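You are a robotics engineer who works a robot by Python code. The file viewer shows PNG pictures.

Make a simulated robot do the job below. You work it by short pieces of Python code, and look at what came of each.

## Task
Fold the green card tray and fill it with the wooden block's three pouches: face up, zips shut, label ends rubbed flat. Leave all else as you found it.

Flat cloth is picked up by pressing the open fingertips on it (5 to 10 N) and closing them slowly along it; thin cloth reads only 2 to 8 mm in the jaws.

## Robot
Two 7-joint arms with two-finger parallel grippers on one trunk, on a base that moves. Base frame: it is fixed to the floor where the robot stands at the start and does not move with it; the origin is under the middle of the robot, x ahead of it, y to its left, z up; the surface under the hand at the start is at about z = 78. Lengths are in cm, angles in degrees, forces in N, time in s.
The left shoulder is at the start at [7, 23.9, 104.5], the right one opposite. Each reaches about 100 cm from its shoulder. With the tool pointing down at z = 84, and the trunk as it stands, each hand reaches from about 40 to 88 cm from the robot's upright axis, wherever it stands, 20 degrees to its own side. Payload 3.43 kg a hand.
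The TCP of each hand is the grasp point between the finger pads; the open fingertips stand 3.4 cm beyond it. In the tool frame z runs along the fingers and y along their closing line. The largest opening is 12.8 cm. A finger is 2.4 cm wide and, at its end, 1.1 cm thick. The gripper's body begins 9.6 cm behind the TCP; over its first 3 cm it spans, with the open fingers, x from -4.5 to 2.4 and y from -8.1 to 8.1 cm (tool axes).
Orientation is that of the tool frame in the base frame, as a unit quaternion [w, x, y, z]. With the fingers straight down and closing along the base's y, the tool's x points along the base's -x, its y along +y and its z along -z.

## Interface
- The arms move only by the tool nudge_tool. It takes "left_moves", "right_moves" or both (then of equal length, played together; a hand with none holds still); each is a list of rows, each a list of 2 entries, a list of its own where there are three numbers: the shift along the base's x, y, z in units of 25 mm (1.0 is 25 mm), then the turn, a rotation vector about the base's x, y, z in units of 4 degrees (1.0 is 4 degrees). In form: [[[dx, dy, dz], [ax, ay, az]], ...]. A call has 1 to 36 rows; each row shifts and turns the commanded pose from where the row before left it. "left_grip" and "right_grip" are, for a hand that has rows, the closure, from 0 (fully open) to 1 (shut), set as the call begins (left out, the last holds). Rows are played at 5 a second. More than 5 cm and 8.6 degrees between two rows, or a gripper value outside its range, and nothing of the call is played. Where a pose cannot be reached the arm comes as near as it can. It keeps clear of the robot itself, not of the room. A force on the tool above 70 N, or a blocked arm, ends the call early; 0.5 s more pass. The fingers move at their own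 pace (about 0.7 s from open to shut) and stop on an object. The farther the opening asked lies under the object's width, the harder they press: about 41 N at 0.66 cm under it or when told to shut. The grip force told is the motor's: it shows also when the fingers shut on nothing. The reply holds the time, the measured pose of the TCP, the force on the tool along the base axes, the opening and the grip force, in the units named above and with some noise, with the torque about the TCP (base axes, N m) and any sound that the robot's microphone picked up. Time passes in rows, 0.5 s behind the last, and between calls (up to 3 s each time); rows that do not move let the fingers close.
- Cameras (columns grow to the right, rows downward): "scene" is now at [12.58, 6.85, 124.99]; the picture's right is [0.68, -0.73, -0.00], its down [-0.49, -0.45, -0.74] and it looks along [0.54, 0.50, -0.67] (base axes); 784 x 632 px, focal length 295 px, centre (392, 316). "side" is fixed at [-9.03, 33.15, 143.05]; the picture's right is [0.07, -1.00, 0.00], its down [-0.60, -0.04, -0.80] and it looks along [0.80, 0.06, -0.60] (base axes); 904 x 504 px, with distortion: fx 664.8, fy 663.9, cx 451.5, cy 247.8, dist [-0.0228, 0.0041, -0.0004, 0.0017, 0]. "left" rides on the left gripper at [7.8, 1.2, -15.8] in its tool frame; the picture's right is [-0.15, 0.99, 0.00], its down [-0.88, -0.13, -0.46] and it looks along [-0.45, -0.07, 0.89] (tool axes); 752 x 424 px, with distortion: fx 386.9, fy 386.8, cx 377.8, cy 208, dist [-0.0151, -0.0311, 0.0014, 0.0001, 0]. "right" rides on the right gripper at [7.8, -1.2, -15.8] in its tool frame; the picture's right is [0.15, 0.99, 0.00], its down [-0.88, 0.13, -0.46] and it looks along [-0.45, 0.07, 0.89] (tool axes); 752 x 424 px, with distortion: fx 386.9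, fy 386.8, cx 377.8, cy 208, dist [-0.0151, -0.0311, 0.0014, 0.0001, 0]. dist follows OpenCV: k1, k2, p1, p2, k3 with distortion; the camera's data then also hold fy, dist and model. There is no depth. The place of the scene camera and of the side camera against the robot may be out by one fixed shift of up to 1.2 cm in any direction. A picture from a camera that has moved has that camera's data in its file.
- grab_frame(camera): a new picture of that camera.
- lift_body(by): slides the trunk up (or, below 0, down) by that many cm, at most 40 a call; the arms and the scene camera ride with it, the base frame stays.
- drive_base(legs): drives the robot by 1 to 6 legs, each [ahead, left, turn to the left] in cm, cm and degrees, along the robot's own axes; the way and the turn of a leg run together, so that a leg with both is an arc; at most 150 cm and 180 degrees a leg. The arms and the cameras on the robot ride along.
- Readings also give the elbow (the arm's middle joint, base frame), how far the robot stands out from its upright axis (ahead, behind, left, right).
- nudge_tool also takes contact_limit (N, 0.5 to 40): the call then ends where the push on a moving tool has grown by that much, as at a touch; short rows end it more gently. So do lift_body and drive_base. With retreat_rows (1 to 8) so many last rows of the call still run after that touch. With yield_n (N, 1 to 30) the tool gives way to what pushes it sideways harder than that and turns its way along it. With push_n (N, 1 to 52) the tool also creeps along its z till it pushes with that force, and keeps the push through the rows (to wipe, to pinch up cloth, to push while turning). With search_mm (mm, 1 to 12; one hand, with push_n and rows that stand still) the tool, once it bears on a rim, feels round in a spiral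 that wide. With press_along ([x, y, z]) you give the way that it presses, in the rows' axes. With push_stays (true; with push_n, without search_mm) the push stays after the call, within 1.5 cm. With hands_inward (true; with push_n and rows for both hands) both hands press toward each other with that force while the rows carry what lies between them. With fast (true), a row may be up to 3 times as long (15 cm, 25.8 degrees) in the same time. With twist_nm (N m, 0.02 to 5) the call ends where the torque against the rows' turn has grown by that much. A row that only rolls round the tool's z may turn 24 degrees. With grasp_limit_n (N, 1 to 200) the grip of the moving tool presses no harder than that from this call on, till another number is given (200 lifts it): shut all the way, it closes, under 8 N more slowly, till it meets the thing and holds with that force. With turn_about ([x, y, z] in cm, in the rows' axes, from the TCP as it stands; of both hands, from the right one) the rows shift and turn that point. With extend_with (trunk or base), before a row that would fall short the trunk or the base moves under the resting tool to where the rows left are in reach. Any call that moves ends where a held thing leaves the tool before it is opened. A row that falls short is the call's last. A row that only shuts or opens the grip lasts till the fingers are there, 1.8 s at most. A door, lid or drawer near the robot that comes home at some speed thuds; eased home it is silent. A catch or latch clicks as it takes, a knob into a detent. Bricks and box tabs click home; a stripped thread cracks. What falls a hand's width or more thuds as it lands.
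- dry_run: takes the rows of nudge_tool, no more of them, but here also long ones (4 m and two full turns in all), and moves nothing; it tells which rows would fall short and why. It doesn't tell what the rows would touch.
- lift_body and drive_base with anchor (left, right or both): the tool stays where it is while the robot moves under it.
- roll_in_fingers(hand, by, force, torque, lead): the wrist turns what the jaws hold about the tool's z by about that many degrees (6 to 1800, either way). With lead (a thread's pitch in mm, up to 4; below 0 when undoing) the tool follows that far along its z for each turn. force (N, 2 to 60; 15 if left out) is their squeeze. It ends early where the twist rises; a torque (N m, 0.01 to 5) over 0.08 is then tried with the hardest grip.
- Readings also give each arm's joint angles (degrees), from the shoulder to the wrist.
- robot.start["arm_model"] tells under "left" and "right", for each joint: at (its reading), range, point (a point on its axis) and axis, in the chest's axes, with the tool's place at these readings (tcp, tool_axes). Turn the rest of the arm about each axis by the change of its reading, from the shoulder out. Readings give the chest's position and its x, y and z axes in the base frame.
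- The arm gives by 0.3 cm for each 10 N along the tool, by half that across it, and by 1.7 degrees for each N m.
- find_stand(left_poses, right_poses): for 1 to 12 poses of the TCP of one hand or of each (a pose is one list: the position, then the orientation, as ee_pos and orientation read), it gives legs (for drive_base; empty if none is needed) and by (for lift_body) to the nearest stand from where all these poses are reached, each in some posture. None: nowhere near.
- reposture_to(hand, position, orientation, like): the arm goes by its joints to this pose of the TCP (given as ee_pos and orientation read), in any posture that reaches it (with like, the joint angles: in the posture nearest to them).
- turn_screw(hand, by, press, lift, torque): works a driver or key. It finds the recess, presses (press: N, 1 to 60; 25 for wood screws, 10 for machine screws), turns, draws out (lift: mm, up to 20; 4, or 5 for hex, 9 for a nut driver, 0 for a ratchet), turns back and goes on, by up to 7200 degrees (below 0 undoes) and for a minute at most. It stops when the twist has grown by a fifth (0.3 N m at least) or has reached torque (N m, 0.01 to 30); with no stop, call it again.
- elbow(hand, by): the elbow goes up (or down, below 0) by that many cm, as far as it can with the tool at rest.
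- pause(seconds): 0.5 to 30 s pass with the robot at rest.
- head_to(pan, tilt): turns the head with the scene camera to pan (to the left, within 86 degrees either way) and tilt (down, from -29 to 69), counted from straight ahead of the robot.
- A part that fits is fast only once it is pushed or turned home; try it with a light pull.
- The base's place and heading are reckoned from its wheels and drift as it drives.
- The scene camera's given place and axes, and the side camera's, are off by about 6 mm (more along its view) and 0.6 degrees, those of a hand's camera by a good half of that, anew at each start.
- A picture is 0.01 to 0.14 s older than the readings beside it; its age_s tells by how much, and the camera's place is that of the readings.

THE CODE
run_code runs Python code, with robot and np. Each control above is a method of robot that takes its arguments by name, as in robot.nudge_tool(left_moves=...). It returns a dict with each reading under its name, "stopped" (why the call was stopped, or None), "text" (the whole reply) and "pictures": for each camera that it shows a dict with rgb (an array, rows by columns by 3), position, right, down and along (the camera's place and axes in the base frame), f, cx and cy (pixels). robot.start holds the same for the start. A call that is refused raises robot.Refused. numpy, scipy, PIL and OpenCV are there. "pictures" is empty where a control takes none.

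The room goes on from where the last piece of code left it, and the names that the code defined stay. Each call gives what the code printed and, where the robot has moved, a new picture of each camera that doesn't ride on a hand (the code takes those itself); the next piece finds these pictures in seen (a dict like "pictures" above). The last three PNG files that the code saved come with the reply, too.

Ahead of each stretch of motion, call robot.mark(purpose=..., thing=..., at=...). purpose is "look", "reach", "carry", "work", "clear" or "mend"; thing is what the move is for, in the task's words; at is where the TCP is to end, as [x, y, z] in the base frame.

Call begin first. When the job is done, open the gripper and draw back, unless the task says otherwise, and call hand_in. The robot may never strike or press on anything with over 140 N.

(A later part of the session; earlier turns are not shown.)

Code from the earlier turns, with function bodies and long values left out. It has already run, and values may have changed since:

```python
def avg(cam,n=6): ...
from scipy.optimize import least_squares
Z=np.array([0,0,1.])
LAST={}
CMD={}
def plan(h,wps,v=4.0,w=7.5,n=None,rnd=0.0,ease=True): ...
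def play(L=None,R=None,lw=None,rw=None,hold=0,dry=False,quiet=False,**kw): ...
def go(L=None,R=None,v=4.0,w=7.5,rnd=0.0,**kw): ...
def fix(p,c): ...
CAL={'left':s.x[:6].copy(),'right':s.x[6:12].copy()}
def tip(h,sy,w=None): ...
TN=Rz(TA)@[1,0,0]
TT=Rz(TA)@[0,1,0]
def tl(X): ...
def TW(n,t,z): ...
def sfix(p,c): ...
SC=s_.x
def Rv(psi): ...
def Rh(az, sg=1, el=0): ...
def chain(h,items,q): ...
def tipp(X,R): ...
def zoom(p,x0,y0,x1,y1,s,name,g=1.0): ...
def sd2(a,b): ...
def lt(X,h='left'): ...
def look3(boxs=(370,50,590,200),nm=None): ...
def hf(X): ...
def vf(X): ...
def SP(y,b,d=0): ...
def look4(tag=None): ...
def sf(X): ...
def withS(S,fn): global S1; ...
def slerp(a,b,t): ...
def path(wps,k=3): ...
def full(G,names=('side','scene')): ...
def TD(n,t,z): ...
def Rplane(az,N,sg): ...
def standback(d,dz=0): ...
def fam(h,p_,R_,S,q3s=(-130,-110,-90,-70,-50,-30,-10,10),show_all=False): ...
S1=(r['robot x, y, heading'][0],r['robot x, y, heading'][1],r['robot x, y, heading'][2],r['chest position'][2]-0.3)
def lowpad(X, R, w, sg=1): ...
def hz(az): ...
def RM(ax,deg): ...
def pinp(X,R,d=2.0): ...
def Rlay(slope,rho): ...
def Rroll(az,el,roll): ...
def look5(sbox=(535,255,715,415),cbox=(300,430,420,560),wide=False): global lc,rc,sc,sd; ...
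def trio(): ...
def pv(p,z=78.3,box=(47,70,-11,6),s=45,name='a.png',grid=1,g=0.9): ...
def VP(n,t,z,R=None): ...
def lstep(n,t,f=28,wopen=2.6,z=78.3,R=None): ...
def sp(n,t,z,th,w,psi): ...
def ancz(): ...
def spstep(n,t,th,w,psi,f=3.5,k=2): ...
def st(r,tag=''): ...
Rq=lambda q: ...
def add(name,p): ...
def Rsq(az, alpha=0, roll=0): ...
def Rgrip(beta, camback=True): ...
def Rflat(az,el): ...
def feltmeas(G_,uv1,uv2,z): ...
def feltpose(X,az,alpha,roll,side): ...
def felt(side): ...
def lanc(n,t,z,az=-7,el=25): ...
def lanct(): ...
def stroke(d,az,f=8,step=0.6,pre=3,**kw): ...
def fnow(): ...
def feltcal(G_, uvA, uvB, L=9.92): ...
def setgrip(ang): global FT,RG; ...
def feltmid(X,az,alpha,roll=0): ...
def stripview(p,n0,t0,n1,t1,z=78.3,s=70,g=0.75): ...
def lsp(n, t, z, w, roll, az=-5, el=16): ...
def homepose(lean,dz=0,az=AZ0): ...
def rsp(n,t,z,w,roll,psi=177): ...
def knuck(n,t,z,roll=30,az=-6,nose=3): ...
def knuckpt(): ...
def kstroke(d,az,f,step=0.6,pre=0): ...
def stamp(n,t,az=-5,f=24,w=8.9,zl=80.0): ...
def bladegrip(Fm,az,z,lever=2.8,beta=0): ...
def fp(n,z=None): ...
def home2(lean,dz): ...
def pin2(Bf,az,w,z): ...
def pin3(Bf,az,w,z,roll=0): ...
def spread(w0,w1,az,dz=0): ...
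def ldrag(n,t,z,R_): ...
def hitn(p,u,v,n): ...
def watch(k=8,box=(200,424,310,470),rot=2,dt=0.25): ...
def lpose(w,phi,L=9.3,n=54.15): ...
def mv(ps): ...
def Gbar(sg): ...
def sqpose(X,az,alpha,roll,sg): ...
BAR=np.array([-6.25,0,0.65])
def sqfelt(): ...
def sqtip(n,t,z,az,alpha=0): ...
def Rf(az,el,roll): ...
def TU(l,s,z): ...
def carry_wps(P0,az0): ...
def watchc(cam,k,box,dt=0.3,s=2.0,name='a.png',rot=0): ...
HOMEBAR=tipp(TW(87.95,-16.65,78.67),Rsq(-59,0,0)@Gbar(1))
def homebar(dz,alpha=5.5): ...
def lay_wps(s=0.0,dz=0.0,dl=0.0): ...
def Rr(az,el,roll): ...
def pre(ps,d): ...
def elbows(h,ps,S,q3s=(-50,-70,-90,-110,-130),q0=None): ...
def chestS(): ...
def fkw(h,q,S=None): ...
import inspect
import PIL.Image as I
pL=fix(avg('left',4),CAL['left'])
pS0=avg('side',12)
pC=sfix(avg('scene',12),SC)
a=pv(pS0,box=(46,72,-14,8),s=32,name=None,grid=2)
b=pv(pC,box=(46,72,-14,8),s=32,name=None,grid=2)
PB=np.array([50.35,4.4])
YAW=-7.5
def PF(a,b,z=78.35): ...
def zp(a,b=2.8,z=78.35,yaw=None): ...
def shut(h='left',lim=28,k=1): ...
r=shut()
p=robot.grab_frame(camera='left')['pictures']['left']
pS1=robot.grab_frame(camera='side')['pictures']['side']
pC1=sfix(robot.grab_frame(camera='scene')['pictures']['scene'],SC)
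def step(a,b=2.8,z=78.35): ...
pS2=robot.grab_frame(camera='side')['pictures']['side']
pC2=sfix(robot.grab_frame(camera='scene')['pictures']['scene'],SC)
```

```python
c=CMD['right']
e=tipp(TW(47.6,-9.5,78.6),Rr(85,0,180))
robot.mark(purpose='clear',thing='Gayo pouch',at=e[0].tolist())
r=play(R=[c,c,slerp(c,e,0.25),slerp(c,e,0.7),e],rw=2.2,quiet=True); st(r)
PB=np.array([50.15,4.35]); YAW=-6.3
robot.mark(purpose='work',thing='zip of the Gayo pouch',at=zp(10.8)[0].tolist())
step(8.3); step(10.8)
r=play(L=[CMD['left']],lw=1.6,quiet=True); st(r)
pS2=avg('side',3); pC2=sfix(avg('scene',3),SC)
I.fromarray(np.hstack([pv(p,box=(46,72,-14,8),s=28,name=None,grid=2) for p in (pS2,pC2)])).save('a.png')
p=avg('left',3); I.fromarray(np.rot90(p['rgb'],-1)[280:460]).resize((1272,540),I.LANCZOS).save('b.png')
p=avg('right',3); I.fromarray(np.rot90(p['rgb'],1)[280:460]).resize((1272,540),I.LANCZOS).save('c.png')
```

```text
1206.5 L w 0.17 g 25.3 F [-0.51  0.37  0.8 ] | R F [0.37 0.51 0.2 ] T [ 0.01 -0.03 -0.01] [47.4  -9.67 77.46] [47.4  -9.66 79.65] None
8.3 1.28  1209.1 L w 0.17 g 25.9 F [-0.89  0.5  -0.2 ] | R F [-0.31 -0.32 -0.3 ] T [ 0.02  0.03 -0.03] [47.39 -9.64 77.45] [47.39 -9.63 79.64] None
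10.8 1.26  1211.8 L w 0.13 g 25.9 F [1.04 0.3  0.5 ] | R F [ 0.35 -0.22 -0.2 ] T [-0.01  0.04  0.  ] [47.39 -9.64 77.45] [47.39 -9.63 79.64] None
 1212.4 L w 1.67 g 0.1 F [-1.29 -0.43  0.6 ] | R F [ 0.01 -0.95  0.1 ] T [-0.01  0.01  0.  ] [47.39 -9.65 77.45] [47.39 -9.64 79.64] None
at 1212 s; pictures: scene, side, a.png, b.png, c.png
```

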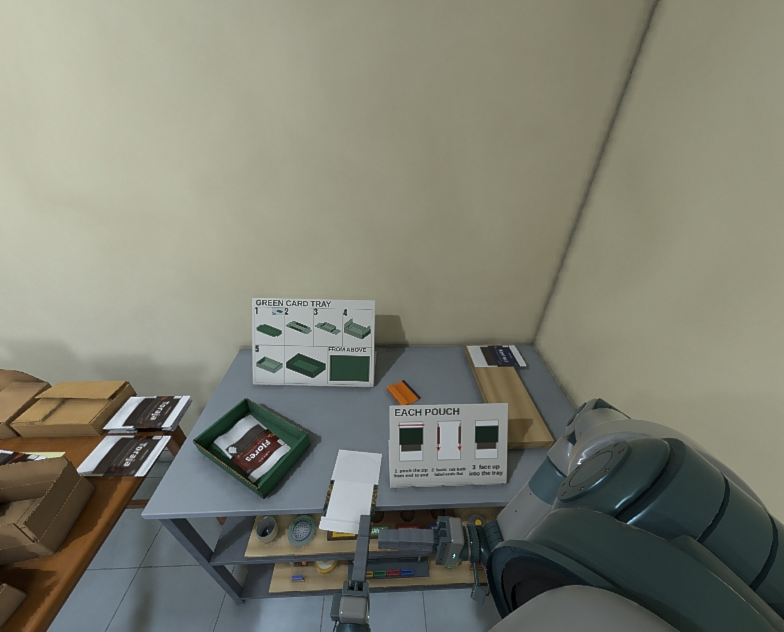

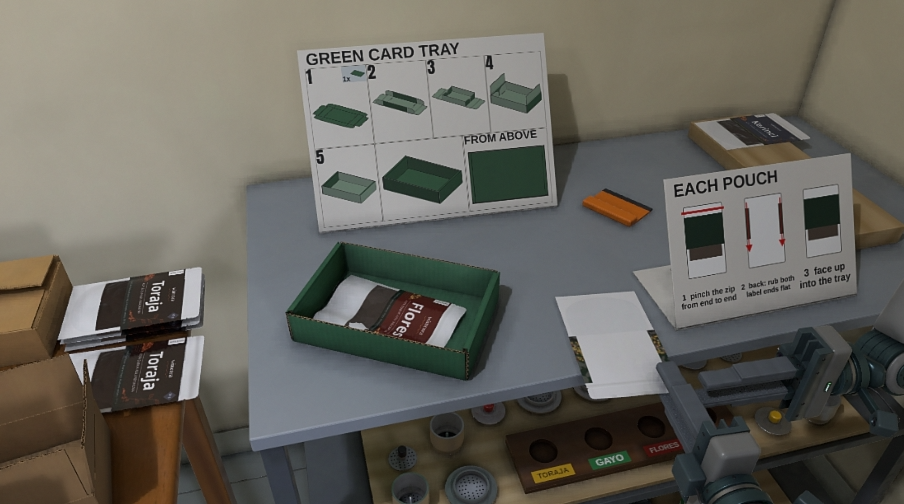

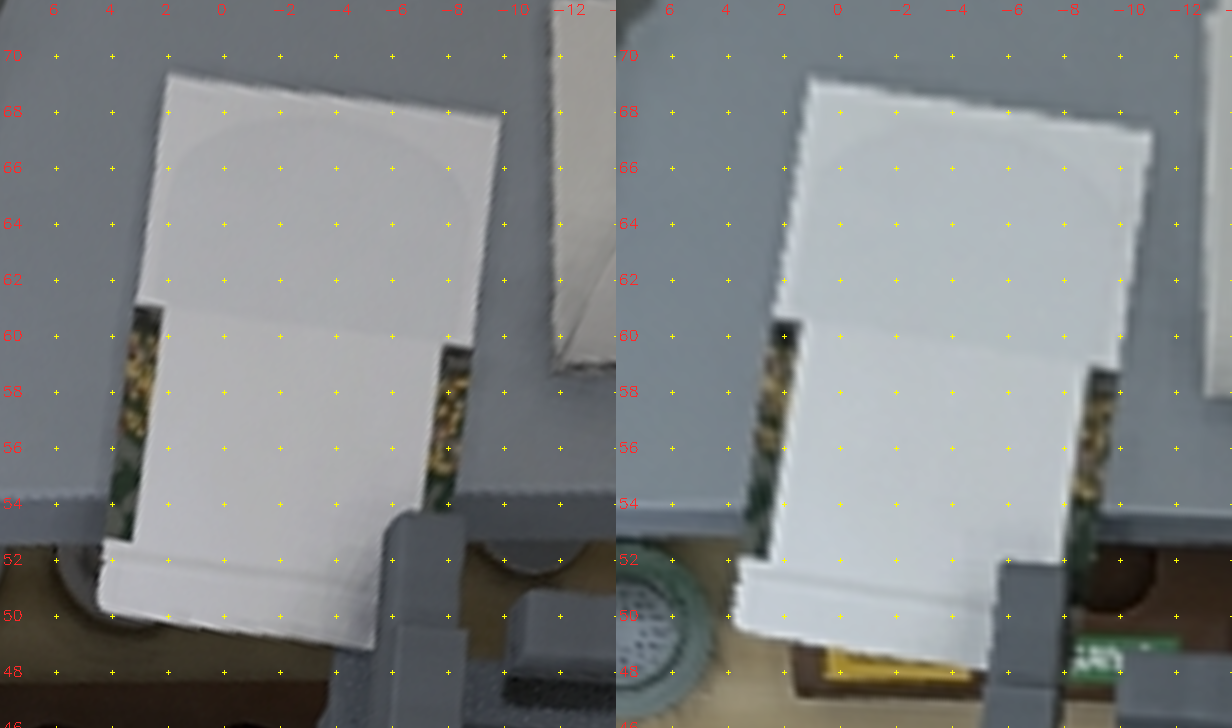

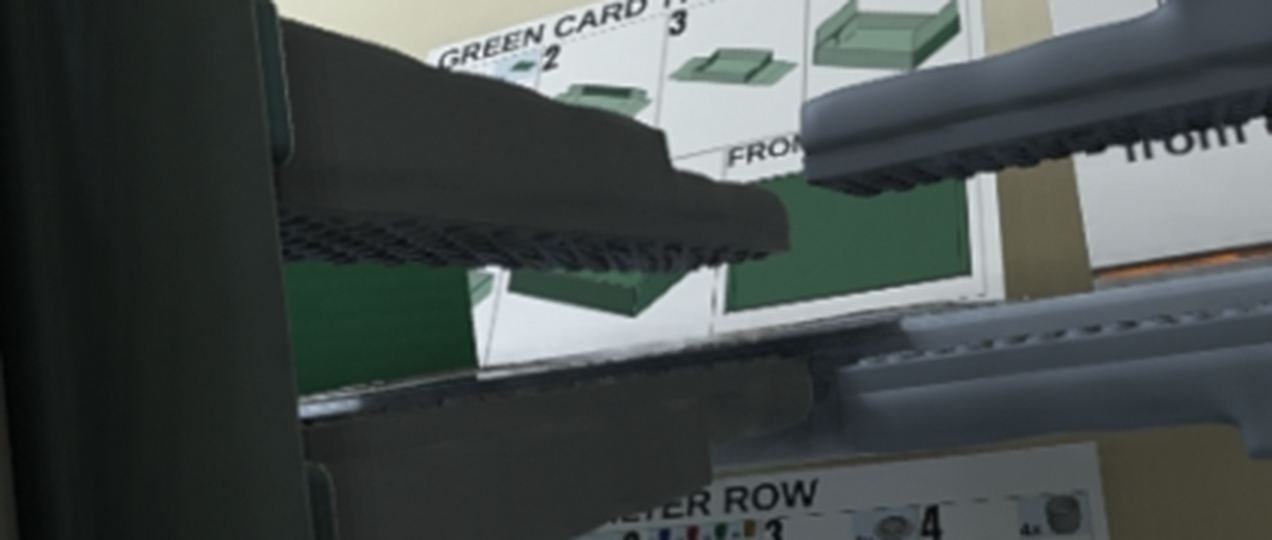

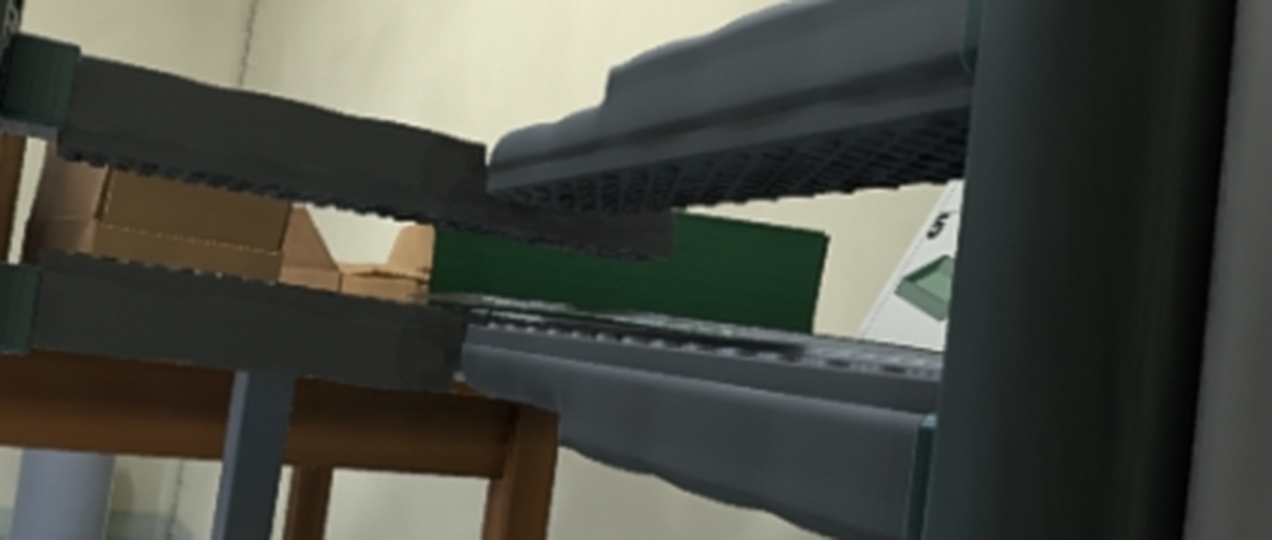

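```python
p=avg('left',8); im=np.rot90(p['rgb'],-1)[370:430,90:340]; I.fromarray((255*(im/255.)**0.55).astype(np.uint8)).resize((1500,360),I.LANCZOS).save('b.png')
im=np.rot90(pL['rgb'],-1)[350:420,240:424]; I.fromarray((255*(im/255.)**0.55).astype(np.uint8)).resize((184*8,70*8),I.LANCZOS).save('c.png')
fw=[CMD['right'],tipp(TW(48.3,-9.7,85),Rr(85,15,180)),tipp(TW(56,-4,90.5),Rr(88,50,180)),tipp(TW(68,-2,89.5),Rr(95,80,180)),tipp(TW(78,-5,87),Rv(192)),tipp(TW(87.95,-16.65,82.3),HOMEBAR[1])]
q=chain('right',path(fw,2),np.array(LAST['right_joint angles']))
print(tl(HOMEBAR[0]),HOMEBAR[1].round(2), (HOMEBAR[1][:,0]@TN,HOMEBAR[1][:,0]@TT))
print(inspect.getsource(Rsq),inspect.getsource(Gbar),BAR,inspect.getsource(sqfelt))
```

```text
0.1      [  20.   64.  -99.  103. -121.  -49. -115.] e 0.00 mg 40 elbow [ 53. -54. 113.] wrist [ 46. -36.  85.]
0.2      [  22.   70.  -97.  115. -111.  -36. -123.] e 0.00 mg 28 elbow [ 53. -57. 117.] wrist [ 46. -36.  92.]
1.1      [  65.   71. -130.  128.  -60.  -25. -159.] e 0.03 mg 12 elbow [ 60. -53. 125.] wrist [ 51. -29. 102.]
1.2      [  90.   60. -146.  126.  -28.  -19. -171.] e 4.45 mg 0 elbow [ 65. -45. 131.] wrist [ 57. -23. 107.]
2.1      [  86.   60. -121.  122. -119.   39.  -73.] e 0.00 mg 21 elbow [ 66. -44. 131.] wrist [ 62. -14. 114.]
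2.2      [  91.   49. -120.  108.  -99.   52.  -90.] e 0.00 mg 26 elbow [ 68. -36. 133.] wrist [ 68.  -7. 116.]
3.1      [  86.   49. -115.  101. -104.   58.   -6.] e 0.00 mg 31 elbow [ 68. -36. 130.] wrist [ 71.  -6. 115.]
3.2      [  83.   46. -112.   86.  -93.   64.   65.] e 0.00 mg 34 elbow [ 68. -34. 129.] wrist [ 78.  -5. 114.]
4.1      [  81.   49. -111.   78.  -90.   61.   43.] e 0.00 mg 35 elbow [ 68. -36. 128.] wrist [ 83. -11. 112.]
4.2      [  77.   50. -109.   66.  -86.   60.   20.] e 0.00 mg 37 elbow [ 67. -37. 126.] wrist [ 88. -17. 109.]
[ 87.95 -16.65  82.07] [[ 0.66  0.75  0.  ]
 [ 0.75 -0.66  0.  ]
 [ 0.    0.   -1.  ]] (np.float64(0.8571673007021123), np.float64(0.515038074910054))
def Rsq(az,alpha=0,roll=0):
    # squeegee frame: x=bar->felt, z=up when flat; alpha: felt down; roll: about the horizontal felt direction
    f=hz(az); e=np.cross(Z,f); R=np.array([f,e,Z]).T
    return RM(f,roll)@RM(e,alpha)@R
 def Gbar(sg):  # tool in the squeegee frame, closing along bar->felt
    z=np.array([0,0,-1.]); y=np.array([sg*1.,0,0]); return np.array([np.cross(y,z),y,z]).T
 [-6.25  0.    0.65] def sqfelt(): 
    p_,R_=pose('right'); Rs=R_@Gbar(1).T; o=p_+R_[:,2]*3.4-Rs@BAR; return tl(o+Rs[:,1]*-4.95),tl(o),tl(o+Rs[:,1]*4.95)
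at 1212 s; pictures: b.png, c.png
```

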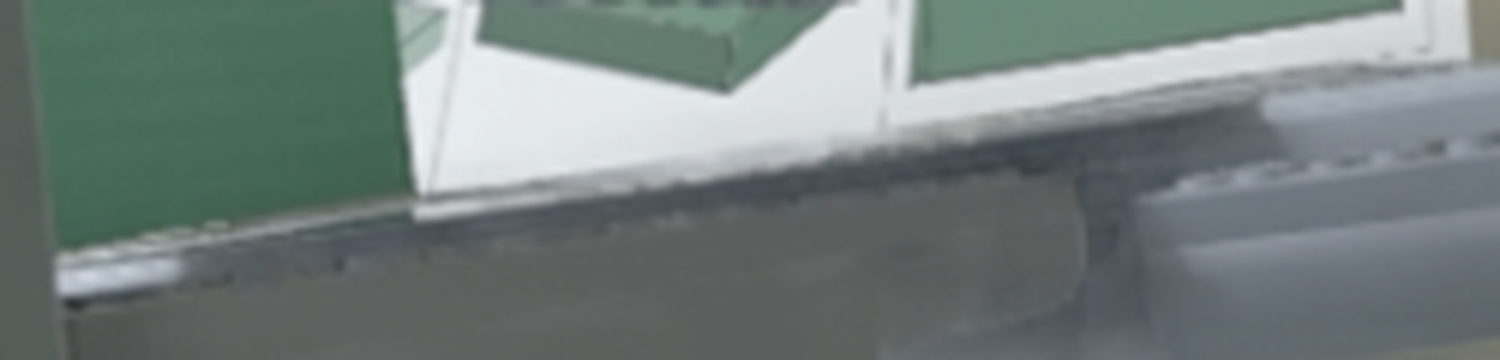

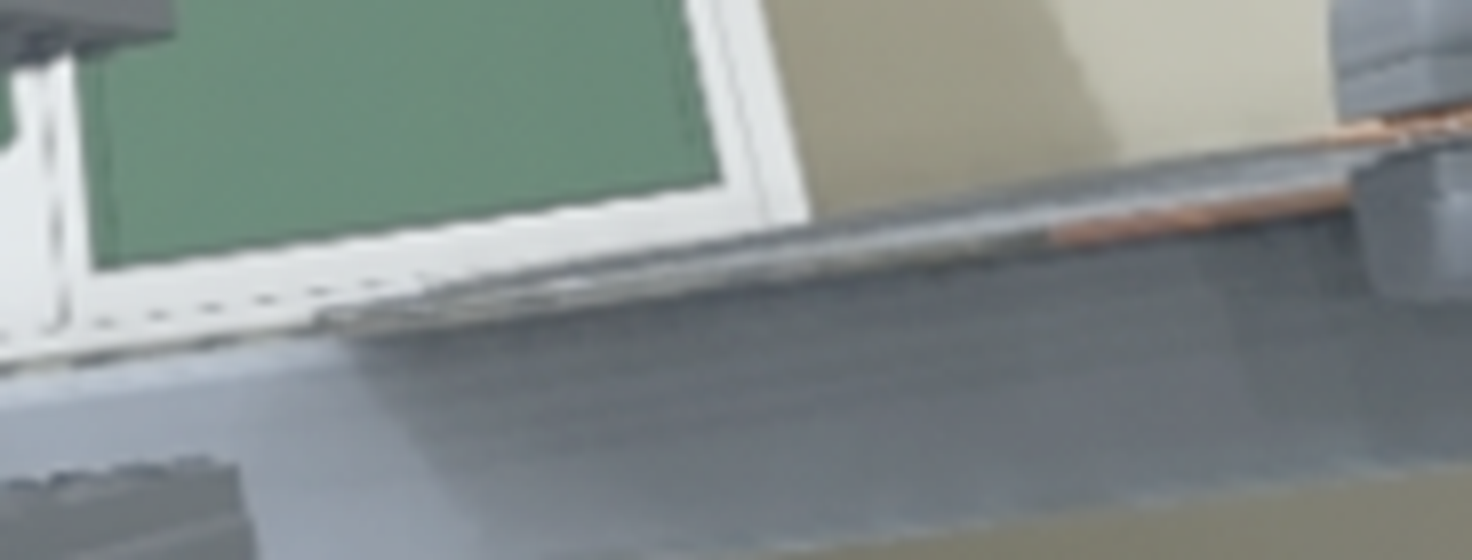

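```python
def wristpath(h,items,q0):
    out=[];v=np.array([q0[0],q0[1],q0[3]],float)
    for X,q3,q5,q6,q7 in items:
        def f(v):
            T,Rt,el=fkw(h,[v[0],v[1],q3,v[2],q5,q6,q7],S1); return T+Rt[:,2]*3.4-X
        s=least_squares(f,v); v=s.x; qq=np.array([v[0],v[1],q3,v[2],q5,q6,q7]); T,Rt,el=fkw(h,qq,S1)
        d=tl(Rt[:,2]*100); x=tl(Rt[:,0]*100)
        print(qq.round(0),'res %.1f'%np.linalg.norm(s.fun),'tips',tl(X),'az %.0f el %.0f'%(np.degrees(np.arctan2(d[1],d[0])),-np.degrees(np.arcsin(d[2]/100))),'cam',x.round(0),'elbow',tl(el).round(0))
        out.append((T,Rt))
    return out
print(LAST['right_joint angles'])
chain('right',[('w4',*fw[4]),('w5',*fw[5])],np.array([83,46,-112,86,87,-64,-115.]))
items=[(TW(48.3,-9.7,85),-97,-108,-38,-110),(TW(52,-7,89),-100,-70,-28,-110),(TW(58,-4,91),-103,-20,-26,-110),(TW(64,-2,91),-106,30,-34,-110),(TW(71,-2,89.5),-109,65,-50,-112)]
wp=wristpath('right',items,LAST['right_joint angles'])
```

```text
[17.3, 56.0, -99.8, 90.0, -127.0, -61.4, -109.5]
w4       [  83.   46. -112.   86.   87.  -64. -115.] e 0.00 mg 34 elbow [ 68. -34. 129.] wrist [ 78.  -5. 114.]
w5       [  74.   51. -104.   66.   91.  -62. -160.] e 0.02 mg 11 elbow [ 67. -38. 125.] wrist [ 88. -17. 109.]
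[  21.   70.  -97.  116. -108.  -38. -110.] res 0.0 tips [48.3 -9.7 85. ] az 83 el 15 cam [-94.  19.  28.] elbow [ 53. -57. 117.]
[  34.   74. -100.  128.  -70.  -28. -110.] res 0.0 tips [52. -7. 89.] az 80 el 25 cam [-64.  42.  64.] elbow [ 55. -57. 121.]
[  52.   73. -103.  131.  -20.  -26. -110.] res 0.0 tips [58. -4. 91.] az 77 el 35 cam [-4. 58. 81.] elbow [ 58. -54. 123.]
[  69.   67. -106.  126.   30.  -34. -110.] res 0.0 tips [64. -2. 91.] az 75 el 50 cam [57. 57. 60.] elbow [ 62. -49. 126.]
[  81.   56. -109.  111.   65.  -50. -112.] res 0.0 tips [71.  -2.  89.5] az 69 el 71 cam [85. 46. 26.] elbow [ 66. -41. 129.]
at 1212 s; pictures: none, as the robot has not moved
```

```python
items=[(TW(48.3,-9.7,85),-97,-108,-38,-110),(TW(52,-6,89.5),-100,-70,-28,-110),(TW(58,-1,92),-103,-20,-26,-110),(TW(64,2,92),-106,30,-34,-110),(TW(71,1,90),-109,65,-50,-112)]
wp=wristpath('right',items,LAST['right_joint angles'])
FETCH=wp+[tipp(TW(79,-5,87),Rv(193)),tipp(TW(87.95,-16.65,82.6),HOMEBAR[1])]
ps=plan('right',FETCH,v=4.0,w=7.8,rnd=0.3); print(len(ps))
PB=np.array([49.95,4.05]); YAW=-7.2
c=CMD['left']; e=zp(10.9,1.55,78.35)
Lp=[c]*2+[slerp(c,e,k/4) for k in range(1,5)]
play(L=Lp,R=ps,dry=True)
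```

```text
[  21.   70.  -97.  116. -108.  -38. -110.] res 0.0 tips [48.3 -9.7 85. ] az 83 el 15 cam [-94.  19.  28.] elbow [ 53. -57. 117.]
[  35.   73. -100.  128.  -70.  -28. -110.] res 0.0 tips [52.  -6.  89.5] az 80 el 24 cam [-65.  40.  65.] elbow [ 56. -56. 121.]
[  54.   70. -103.  130.  -20.  -26. -110.] res 0.0 tips [58. -1. 92.] az 78 el 32 cam [-7. 55. 83.] elbow [ 59. -52. 123.]
[  71.   63. -106.  124.   30.  -34. -110.] res 0.0 tips [64.  2. 92.] az 76 el 48 cam [52. 58. 62.] elbow [ 64. -46. 126.]
[  82.   53. -109.  109.   65.  -50. -112.] res 0.0 tips [71.  1. 90.] az 69 el 70 cam [83. 49. 28.] elbow [ 67. -39. 129.]
29
every row is in reach
at 1212 s; pictures: scene, side
```

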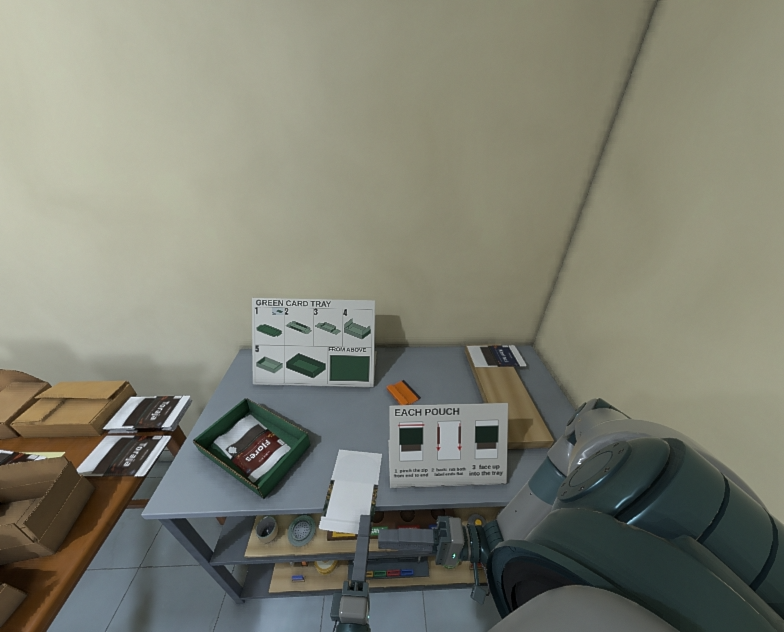

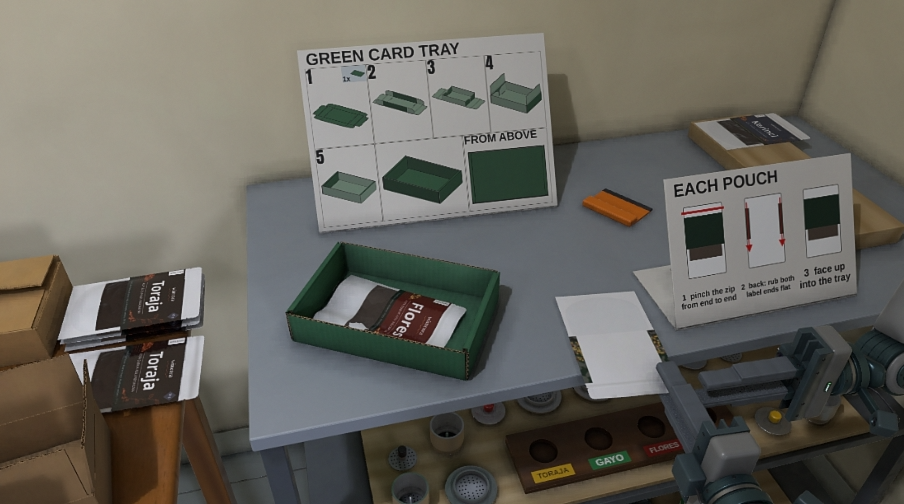

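```python
robot.mark(purpose='reach',thing='squeegee',at=HOMEBAR[0].tolist())
r=play(L=Lp,R=ps,rw=5.0,quiet=True); st(r); print(r['right_joint angles'])
pR=fix(avg('right',3),CAL['right']); 
a=pv(pR,z=79.6,box=(80,98,-28,-8),s=35,name='a.png',grid=1)
I.fromarray(pR['rgb']).save('b.png')
```

```text
1218.9 L w 1.67 g 0.1 F [ 0.67 -0.85  0.6 ] | R F [-0.05 -0.82  0.1 ] T [ 0.01  0.01 -0.01] [ 86.56 -14.57  82.44] [ 89.13 -18.87  82.4 ] None
[75.9, 51.6, -107.3, 67.8, 92.8, -60.1, -159.3]
at 1219 s; pictures: scene, side, a.png, b.png
```

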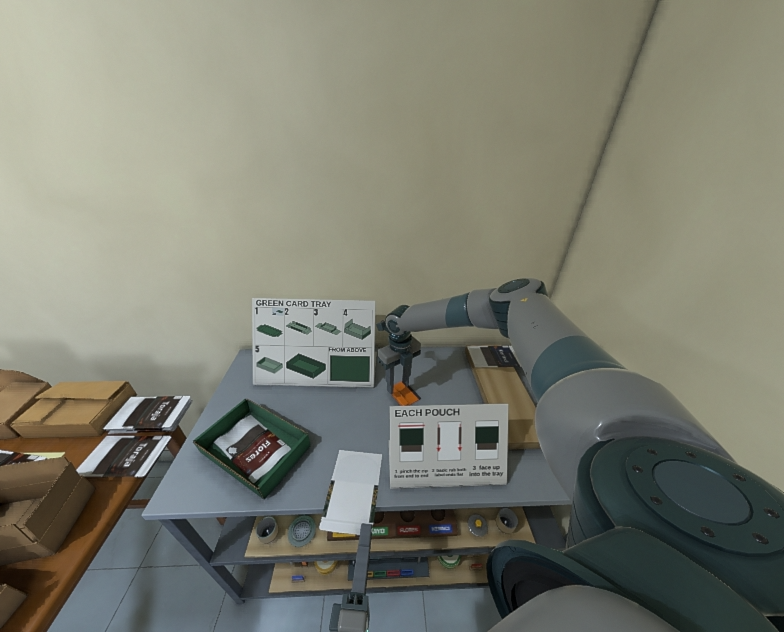

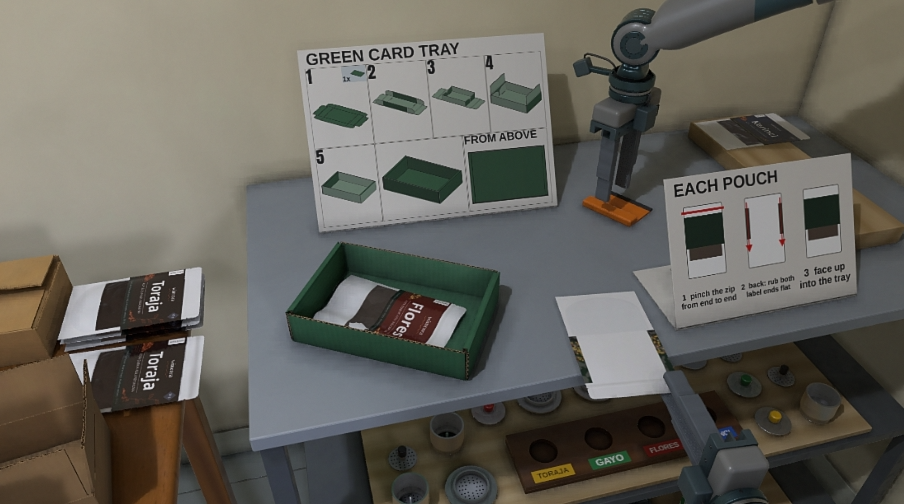

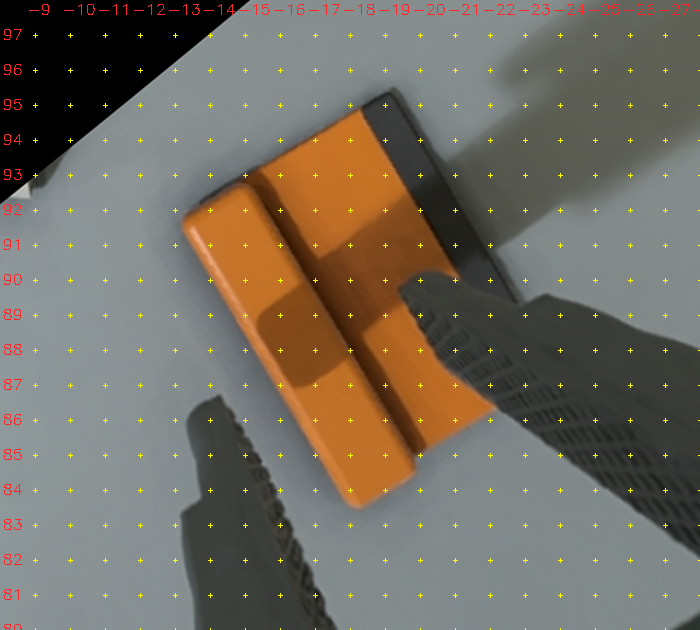

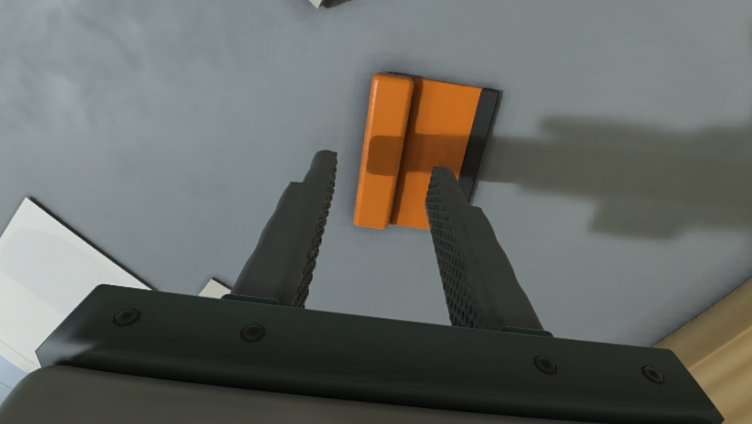

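```python
hb=(HOMEBAR[0]+TD(0.15,0.05,0.1),HOMEBAR[1])
c=CMD['right']
r=play(L=[CMD['left']]*4,R=[slerp(c,hb,k) for k in (0.3,0.65,0.9,1.0)],lw=0,grasp_limit_n=6,quiet=True); st(r)
r=play(R=[CMD['right']],rw=0,grasp_limit_n=200,quiet=True); st(r); print(r['right_gripper_width'],r['right_grip_force'])
if 2.0<r['right_gripper_width']<2.6 and r['left_gripper_width']<0.4:
    hov=sqpose(TW(56.5,-6.7,83.0),180,8,-0.9,1)
    robot.mark(purpose='carry',thing='squeegee to the label end',at=hov[0].tolist())
    Rp=plan('right',[(hb[0]+Z*4,hb[1]),sqtip(81,-7,86,-85),sqtip(70,0,86,-140,4),hov],v=4,w=7.8,rnd=0.3)
    c=CMD['left']; e=tipp(TW(53.95,-6.7,78.35),Rh(0,-1))
    Lp=plan('left',[e],v=0.6,w=1.2)
    print(len(Rp),len(Lp))
    r=play(L=Lp,R=Rp,quiet=True); st(r); print(tl(tip('left',1)),sqfelt())
    pR=fix(avg('right',4),CAL['right']); pS=avg('side',3)
    I.fromarray(np.hstack([pv(p,box=(48,74,-14,8),s=28,name=None,grid=2) for p in (pS,pR)])).save('a.png')
    I.fromarray(pR['rgb']).save('b.png')
```

```text
1220.1 L w 0.06 g 41.0 F [-0.63 -0.01 -0.4 ] | R F [-0.05 -0.82 -0.3 ] T [-0.   -0.01 -0.01] [ 86.79 -14.48  78.71] [ 89.35 -18.78  78.67] None
 1220.8 L w 0.06 g 41.5 F [-0.25 -0.45 -0.2 ] | R F [0.59 0.54 0.  ] T [ 0.02 -0.09  0.04] [ 87.49 -15.67  78.72] [ 88.64 -17.61  78.7 ] None
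2.26 40.8
18 8
 1225.6 L w 0.06 g 41.3 F [-0.24 -1.08  0.5 ] | R F [ 0.29 -0.09  0.3 ] T [-0.02  0.01  0.  ] [63.72 -6.97 84.61] [61.49 -6.97 84.28] None
[53.7  -6.88 78.4 ] (array([56.52, -1.99, 82.98]), array([56.52, -6.94, 82.89]), array([ 56.52, -11.89,  82.79]))
at 1228 s; pictures: scene, side, a.png, b.png
```

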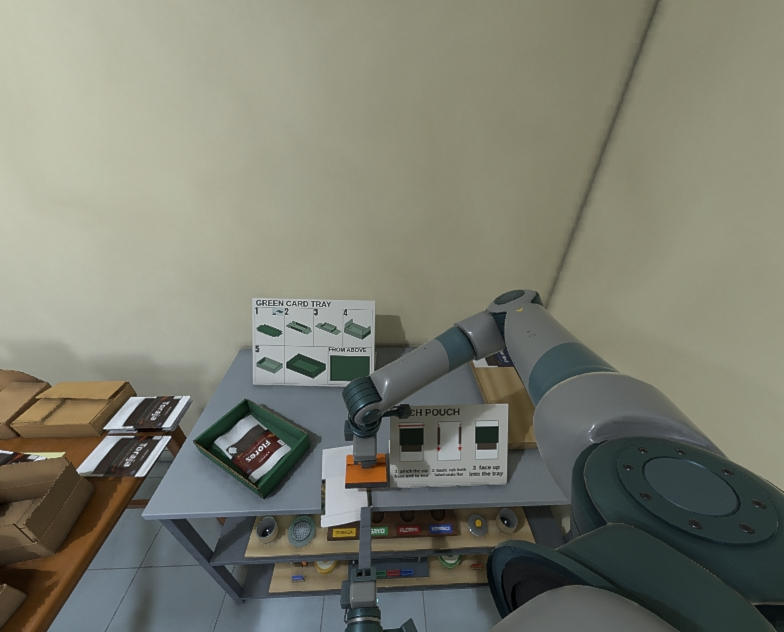

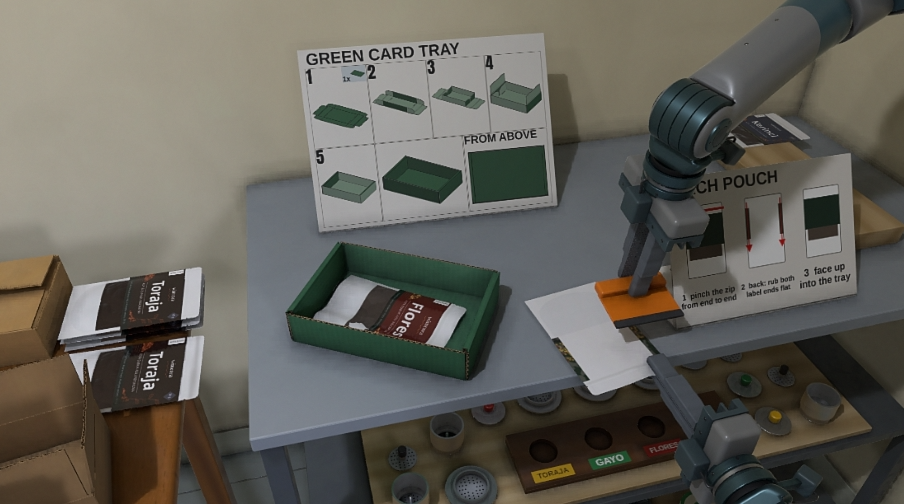

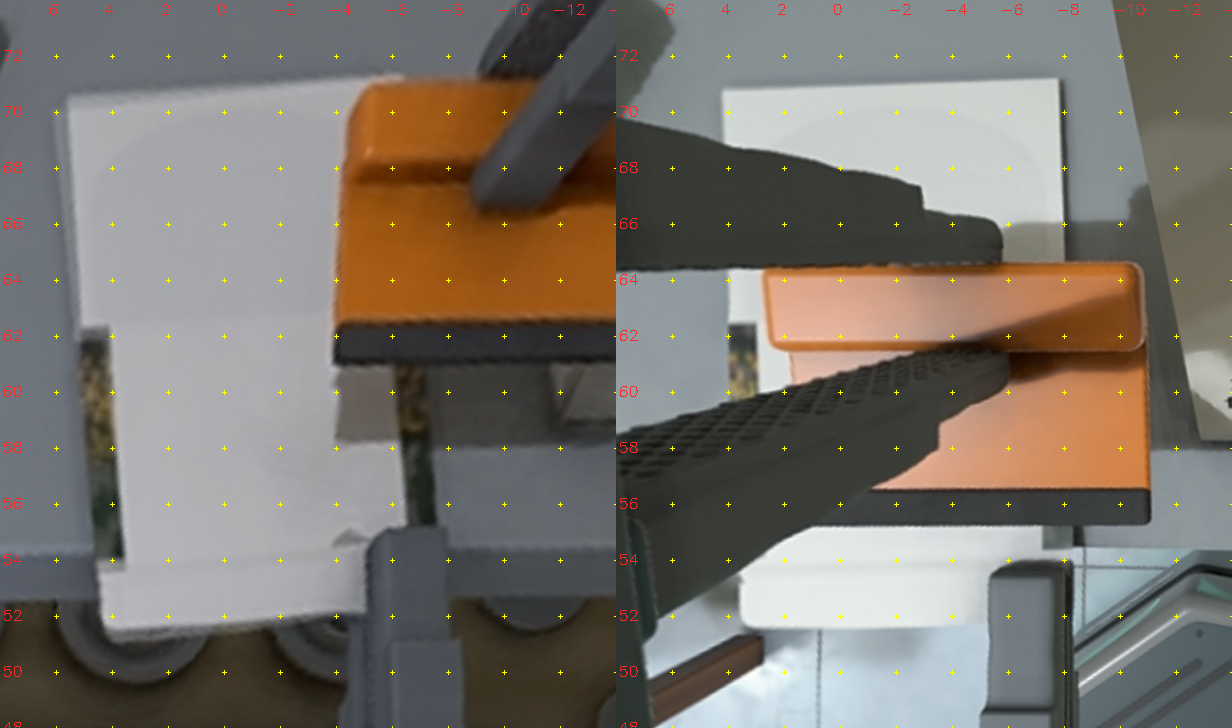

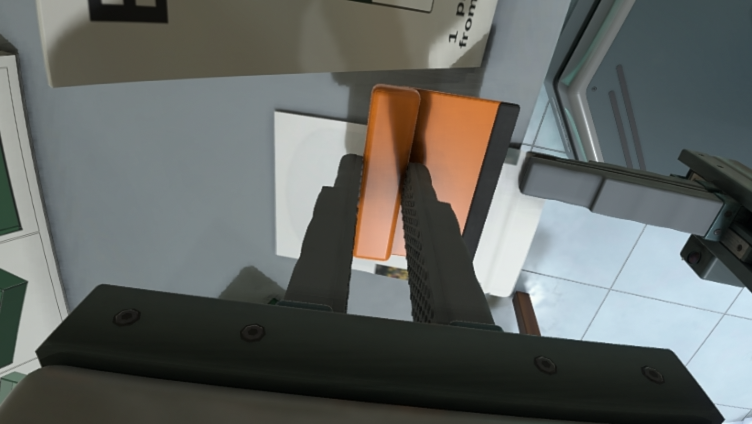

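```python
robot.mark(purpose='mend',thing='hold on the Gayo pouch',at=CMD['left'][0].tolist())
r=play(L=[CMD['left']],lw=0.9,grasp_limit_n=5,quiet=True); st(r)
pR=fix(avg('right',3),CAL['right']); pS=avg('side',3)
I.fromarray(np.hstack([pv(p,box=(48,74,-12,10),s=28,name=None,grid=2) for p in (pS,pR)])).save('a.png')
p=avg('left',3); I.fromarray(np.rot90(p['rgb'],-1)[280:460]).resize((1272,540),I.LANCZOS).save('b.png')
```

```text
1229.1 L w 0.93 g 0.1 F [-0.45  0.56  0.5 ] | R F [-0.47 -0.48  0.7 ] T [-0.   -0.01  0.02] [63.74 -6.98 84.62] [61.51 -6.98 84.29] None
at 1229 s; pictures: scene, side, a.png, b.png
```

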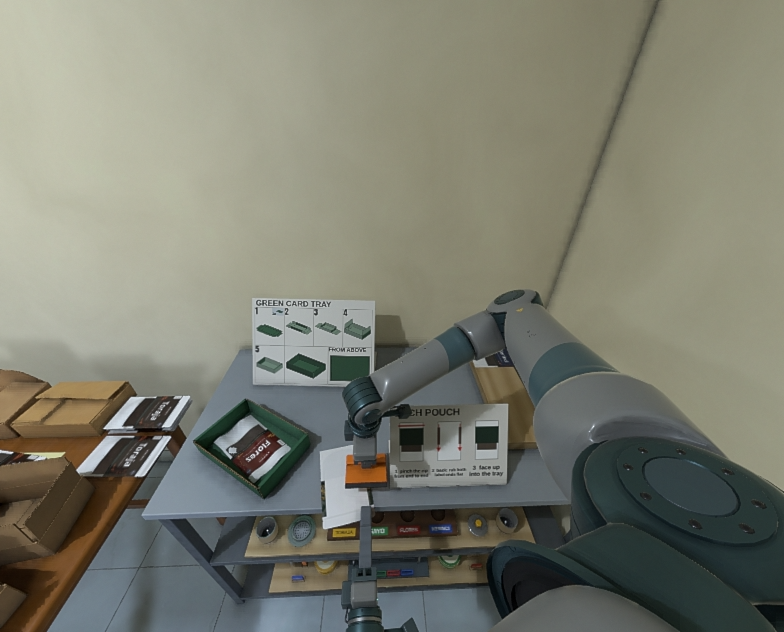

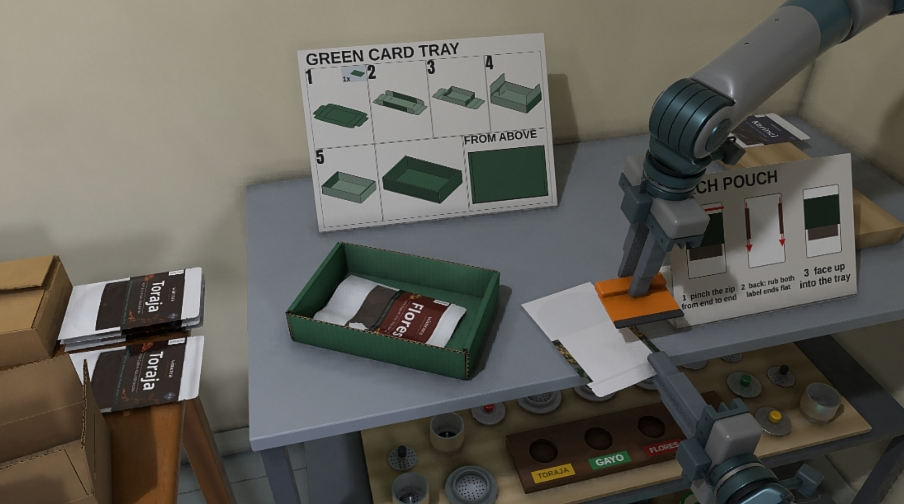

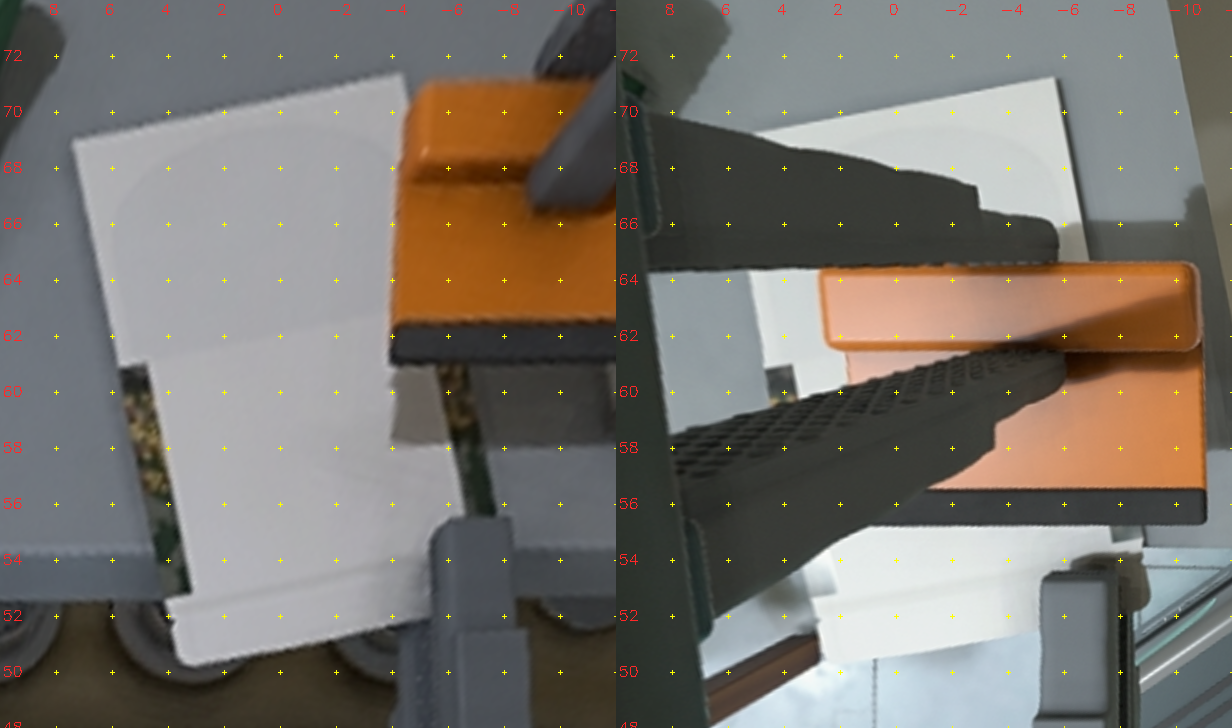

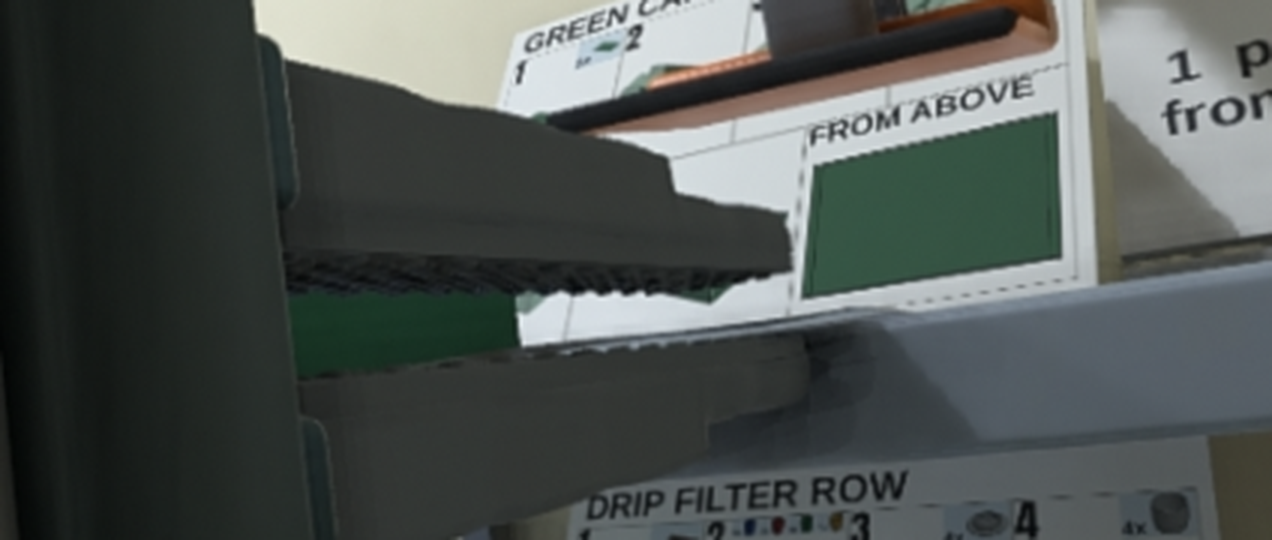

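```python
def stroke(n0,t0,yaw,roll,L=10.0,F=12,k=14,al=8,z0=79.3,lift=True):
    s0=sqpose(TW(n0,t0,z0),180+yaw,al,roll,1)
    r=go(R=[s0],v=2.5,w=6,quiet=True)
    e=(s0[0]+hz(yaw)*L,s0[1])
    robot.mark(purpose='work',thing='label end of the pouch',at=(e[0]-Z*1.5).tolist())
    r=play(R=[slerp(s0,e,(i+1)/k) for i in range(k)],push_n=F,quiet=True); st(r); print(sqfelt())
    return r
robot.mark(purpose='reach',thing='label end of the Gayo pouch',at=sqpose(TW(54.6,-7.4,79.3),190.5,8,-0.9,1)[0].tolist())
r=play(L=[CMD['left']],lw=0,grasp_limit_n=5,quiet=True); st(r)
r=stroke(54.65,-7.4,10.5,-0.9)
pR=fix(avg('right',4),CAL['right']); pS=avg('side',4)
I.fromarray(np.hstack([pv(p,box=(48,74,-12,10),s=28,name=None,grid=2) for p in (pS,pR)])).save('a.png')
I.fromarray(pR['rgb']).save('b.png')
```

```text
1230.0 L w 0.09 g 40.9 F [ 0.37  0.51 -0.4 ] | R F [ 0.37  0.51 -0.5 ] T [ 0.02  0.02 -0.01] [63.75 -6.97 84.62] [61.51 -6.97 84.29] None
 1234.6 L w 0.09 g 40.7 F [ 1.01 -0.12 -0.4 ] | R F [-0.31 -0.95  6.7 ] T [-0.09  0.33  0.09] [71.72 -4.5  79.25] [69.48 -4.92 78.94] None
(array([63.68, -0.96, 77.68]), array([64.6 , -5.82, 77.59]), array([ 65.53, -10.68,  77.51]))
at 1237 s; pictures: scene, side, a.png, b.png
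```

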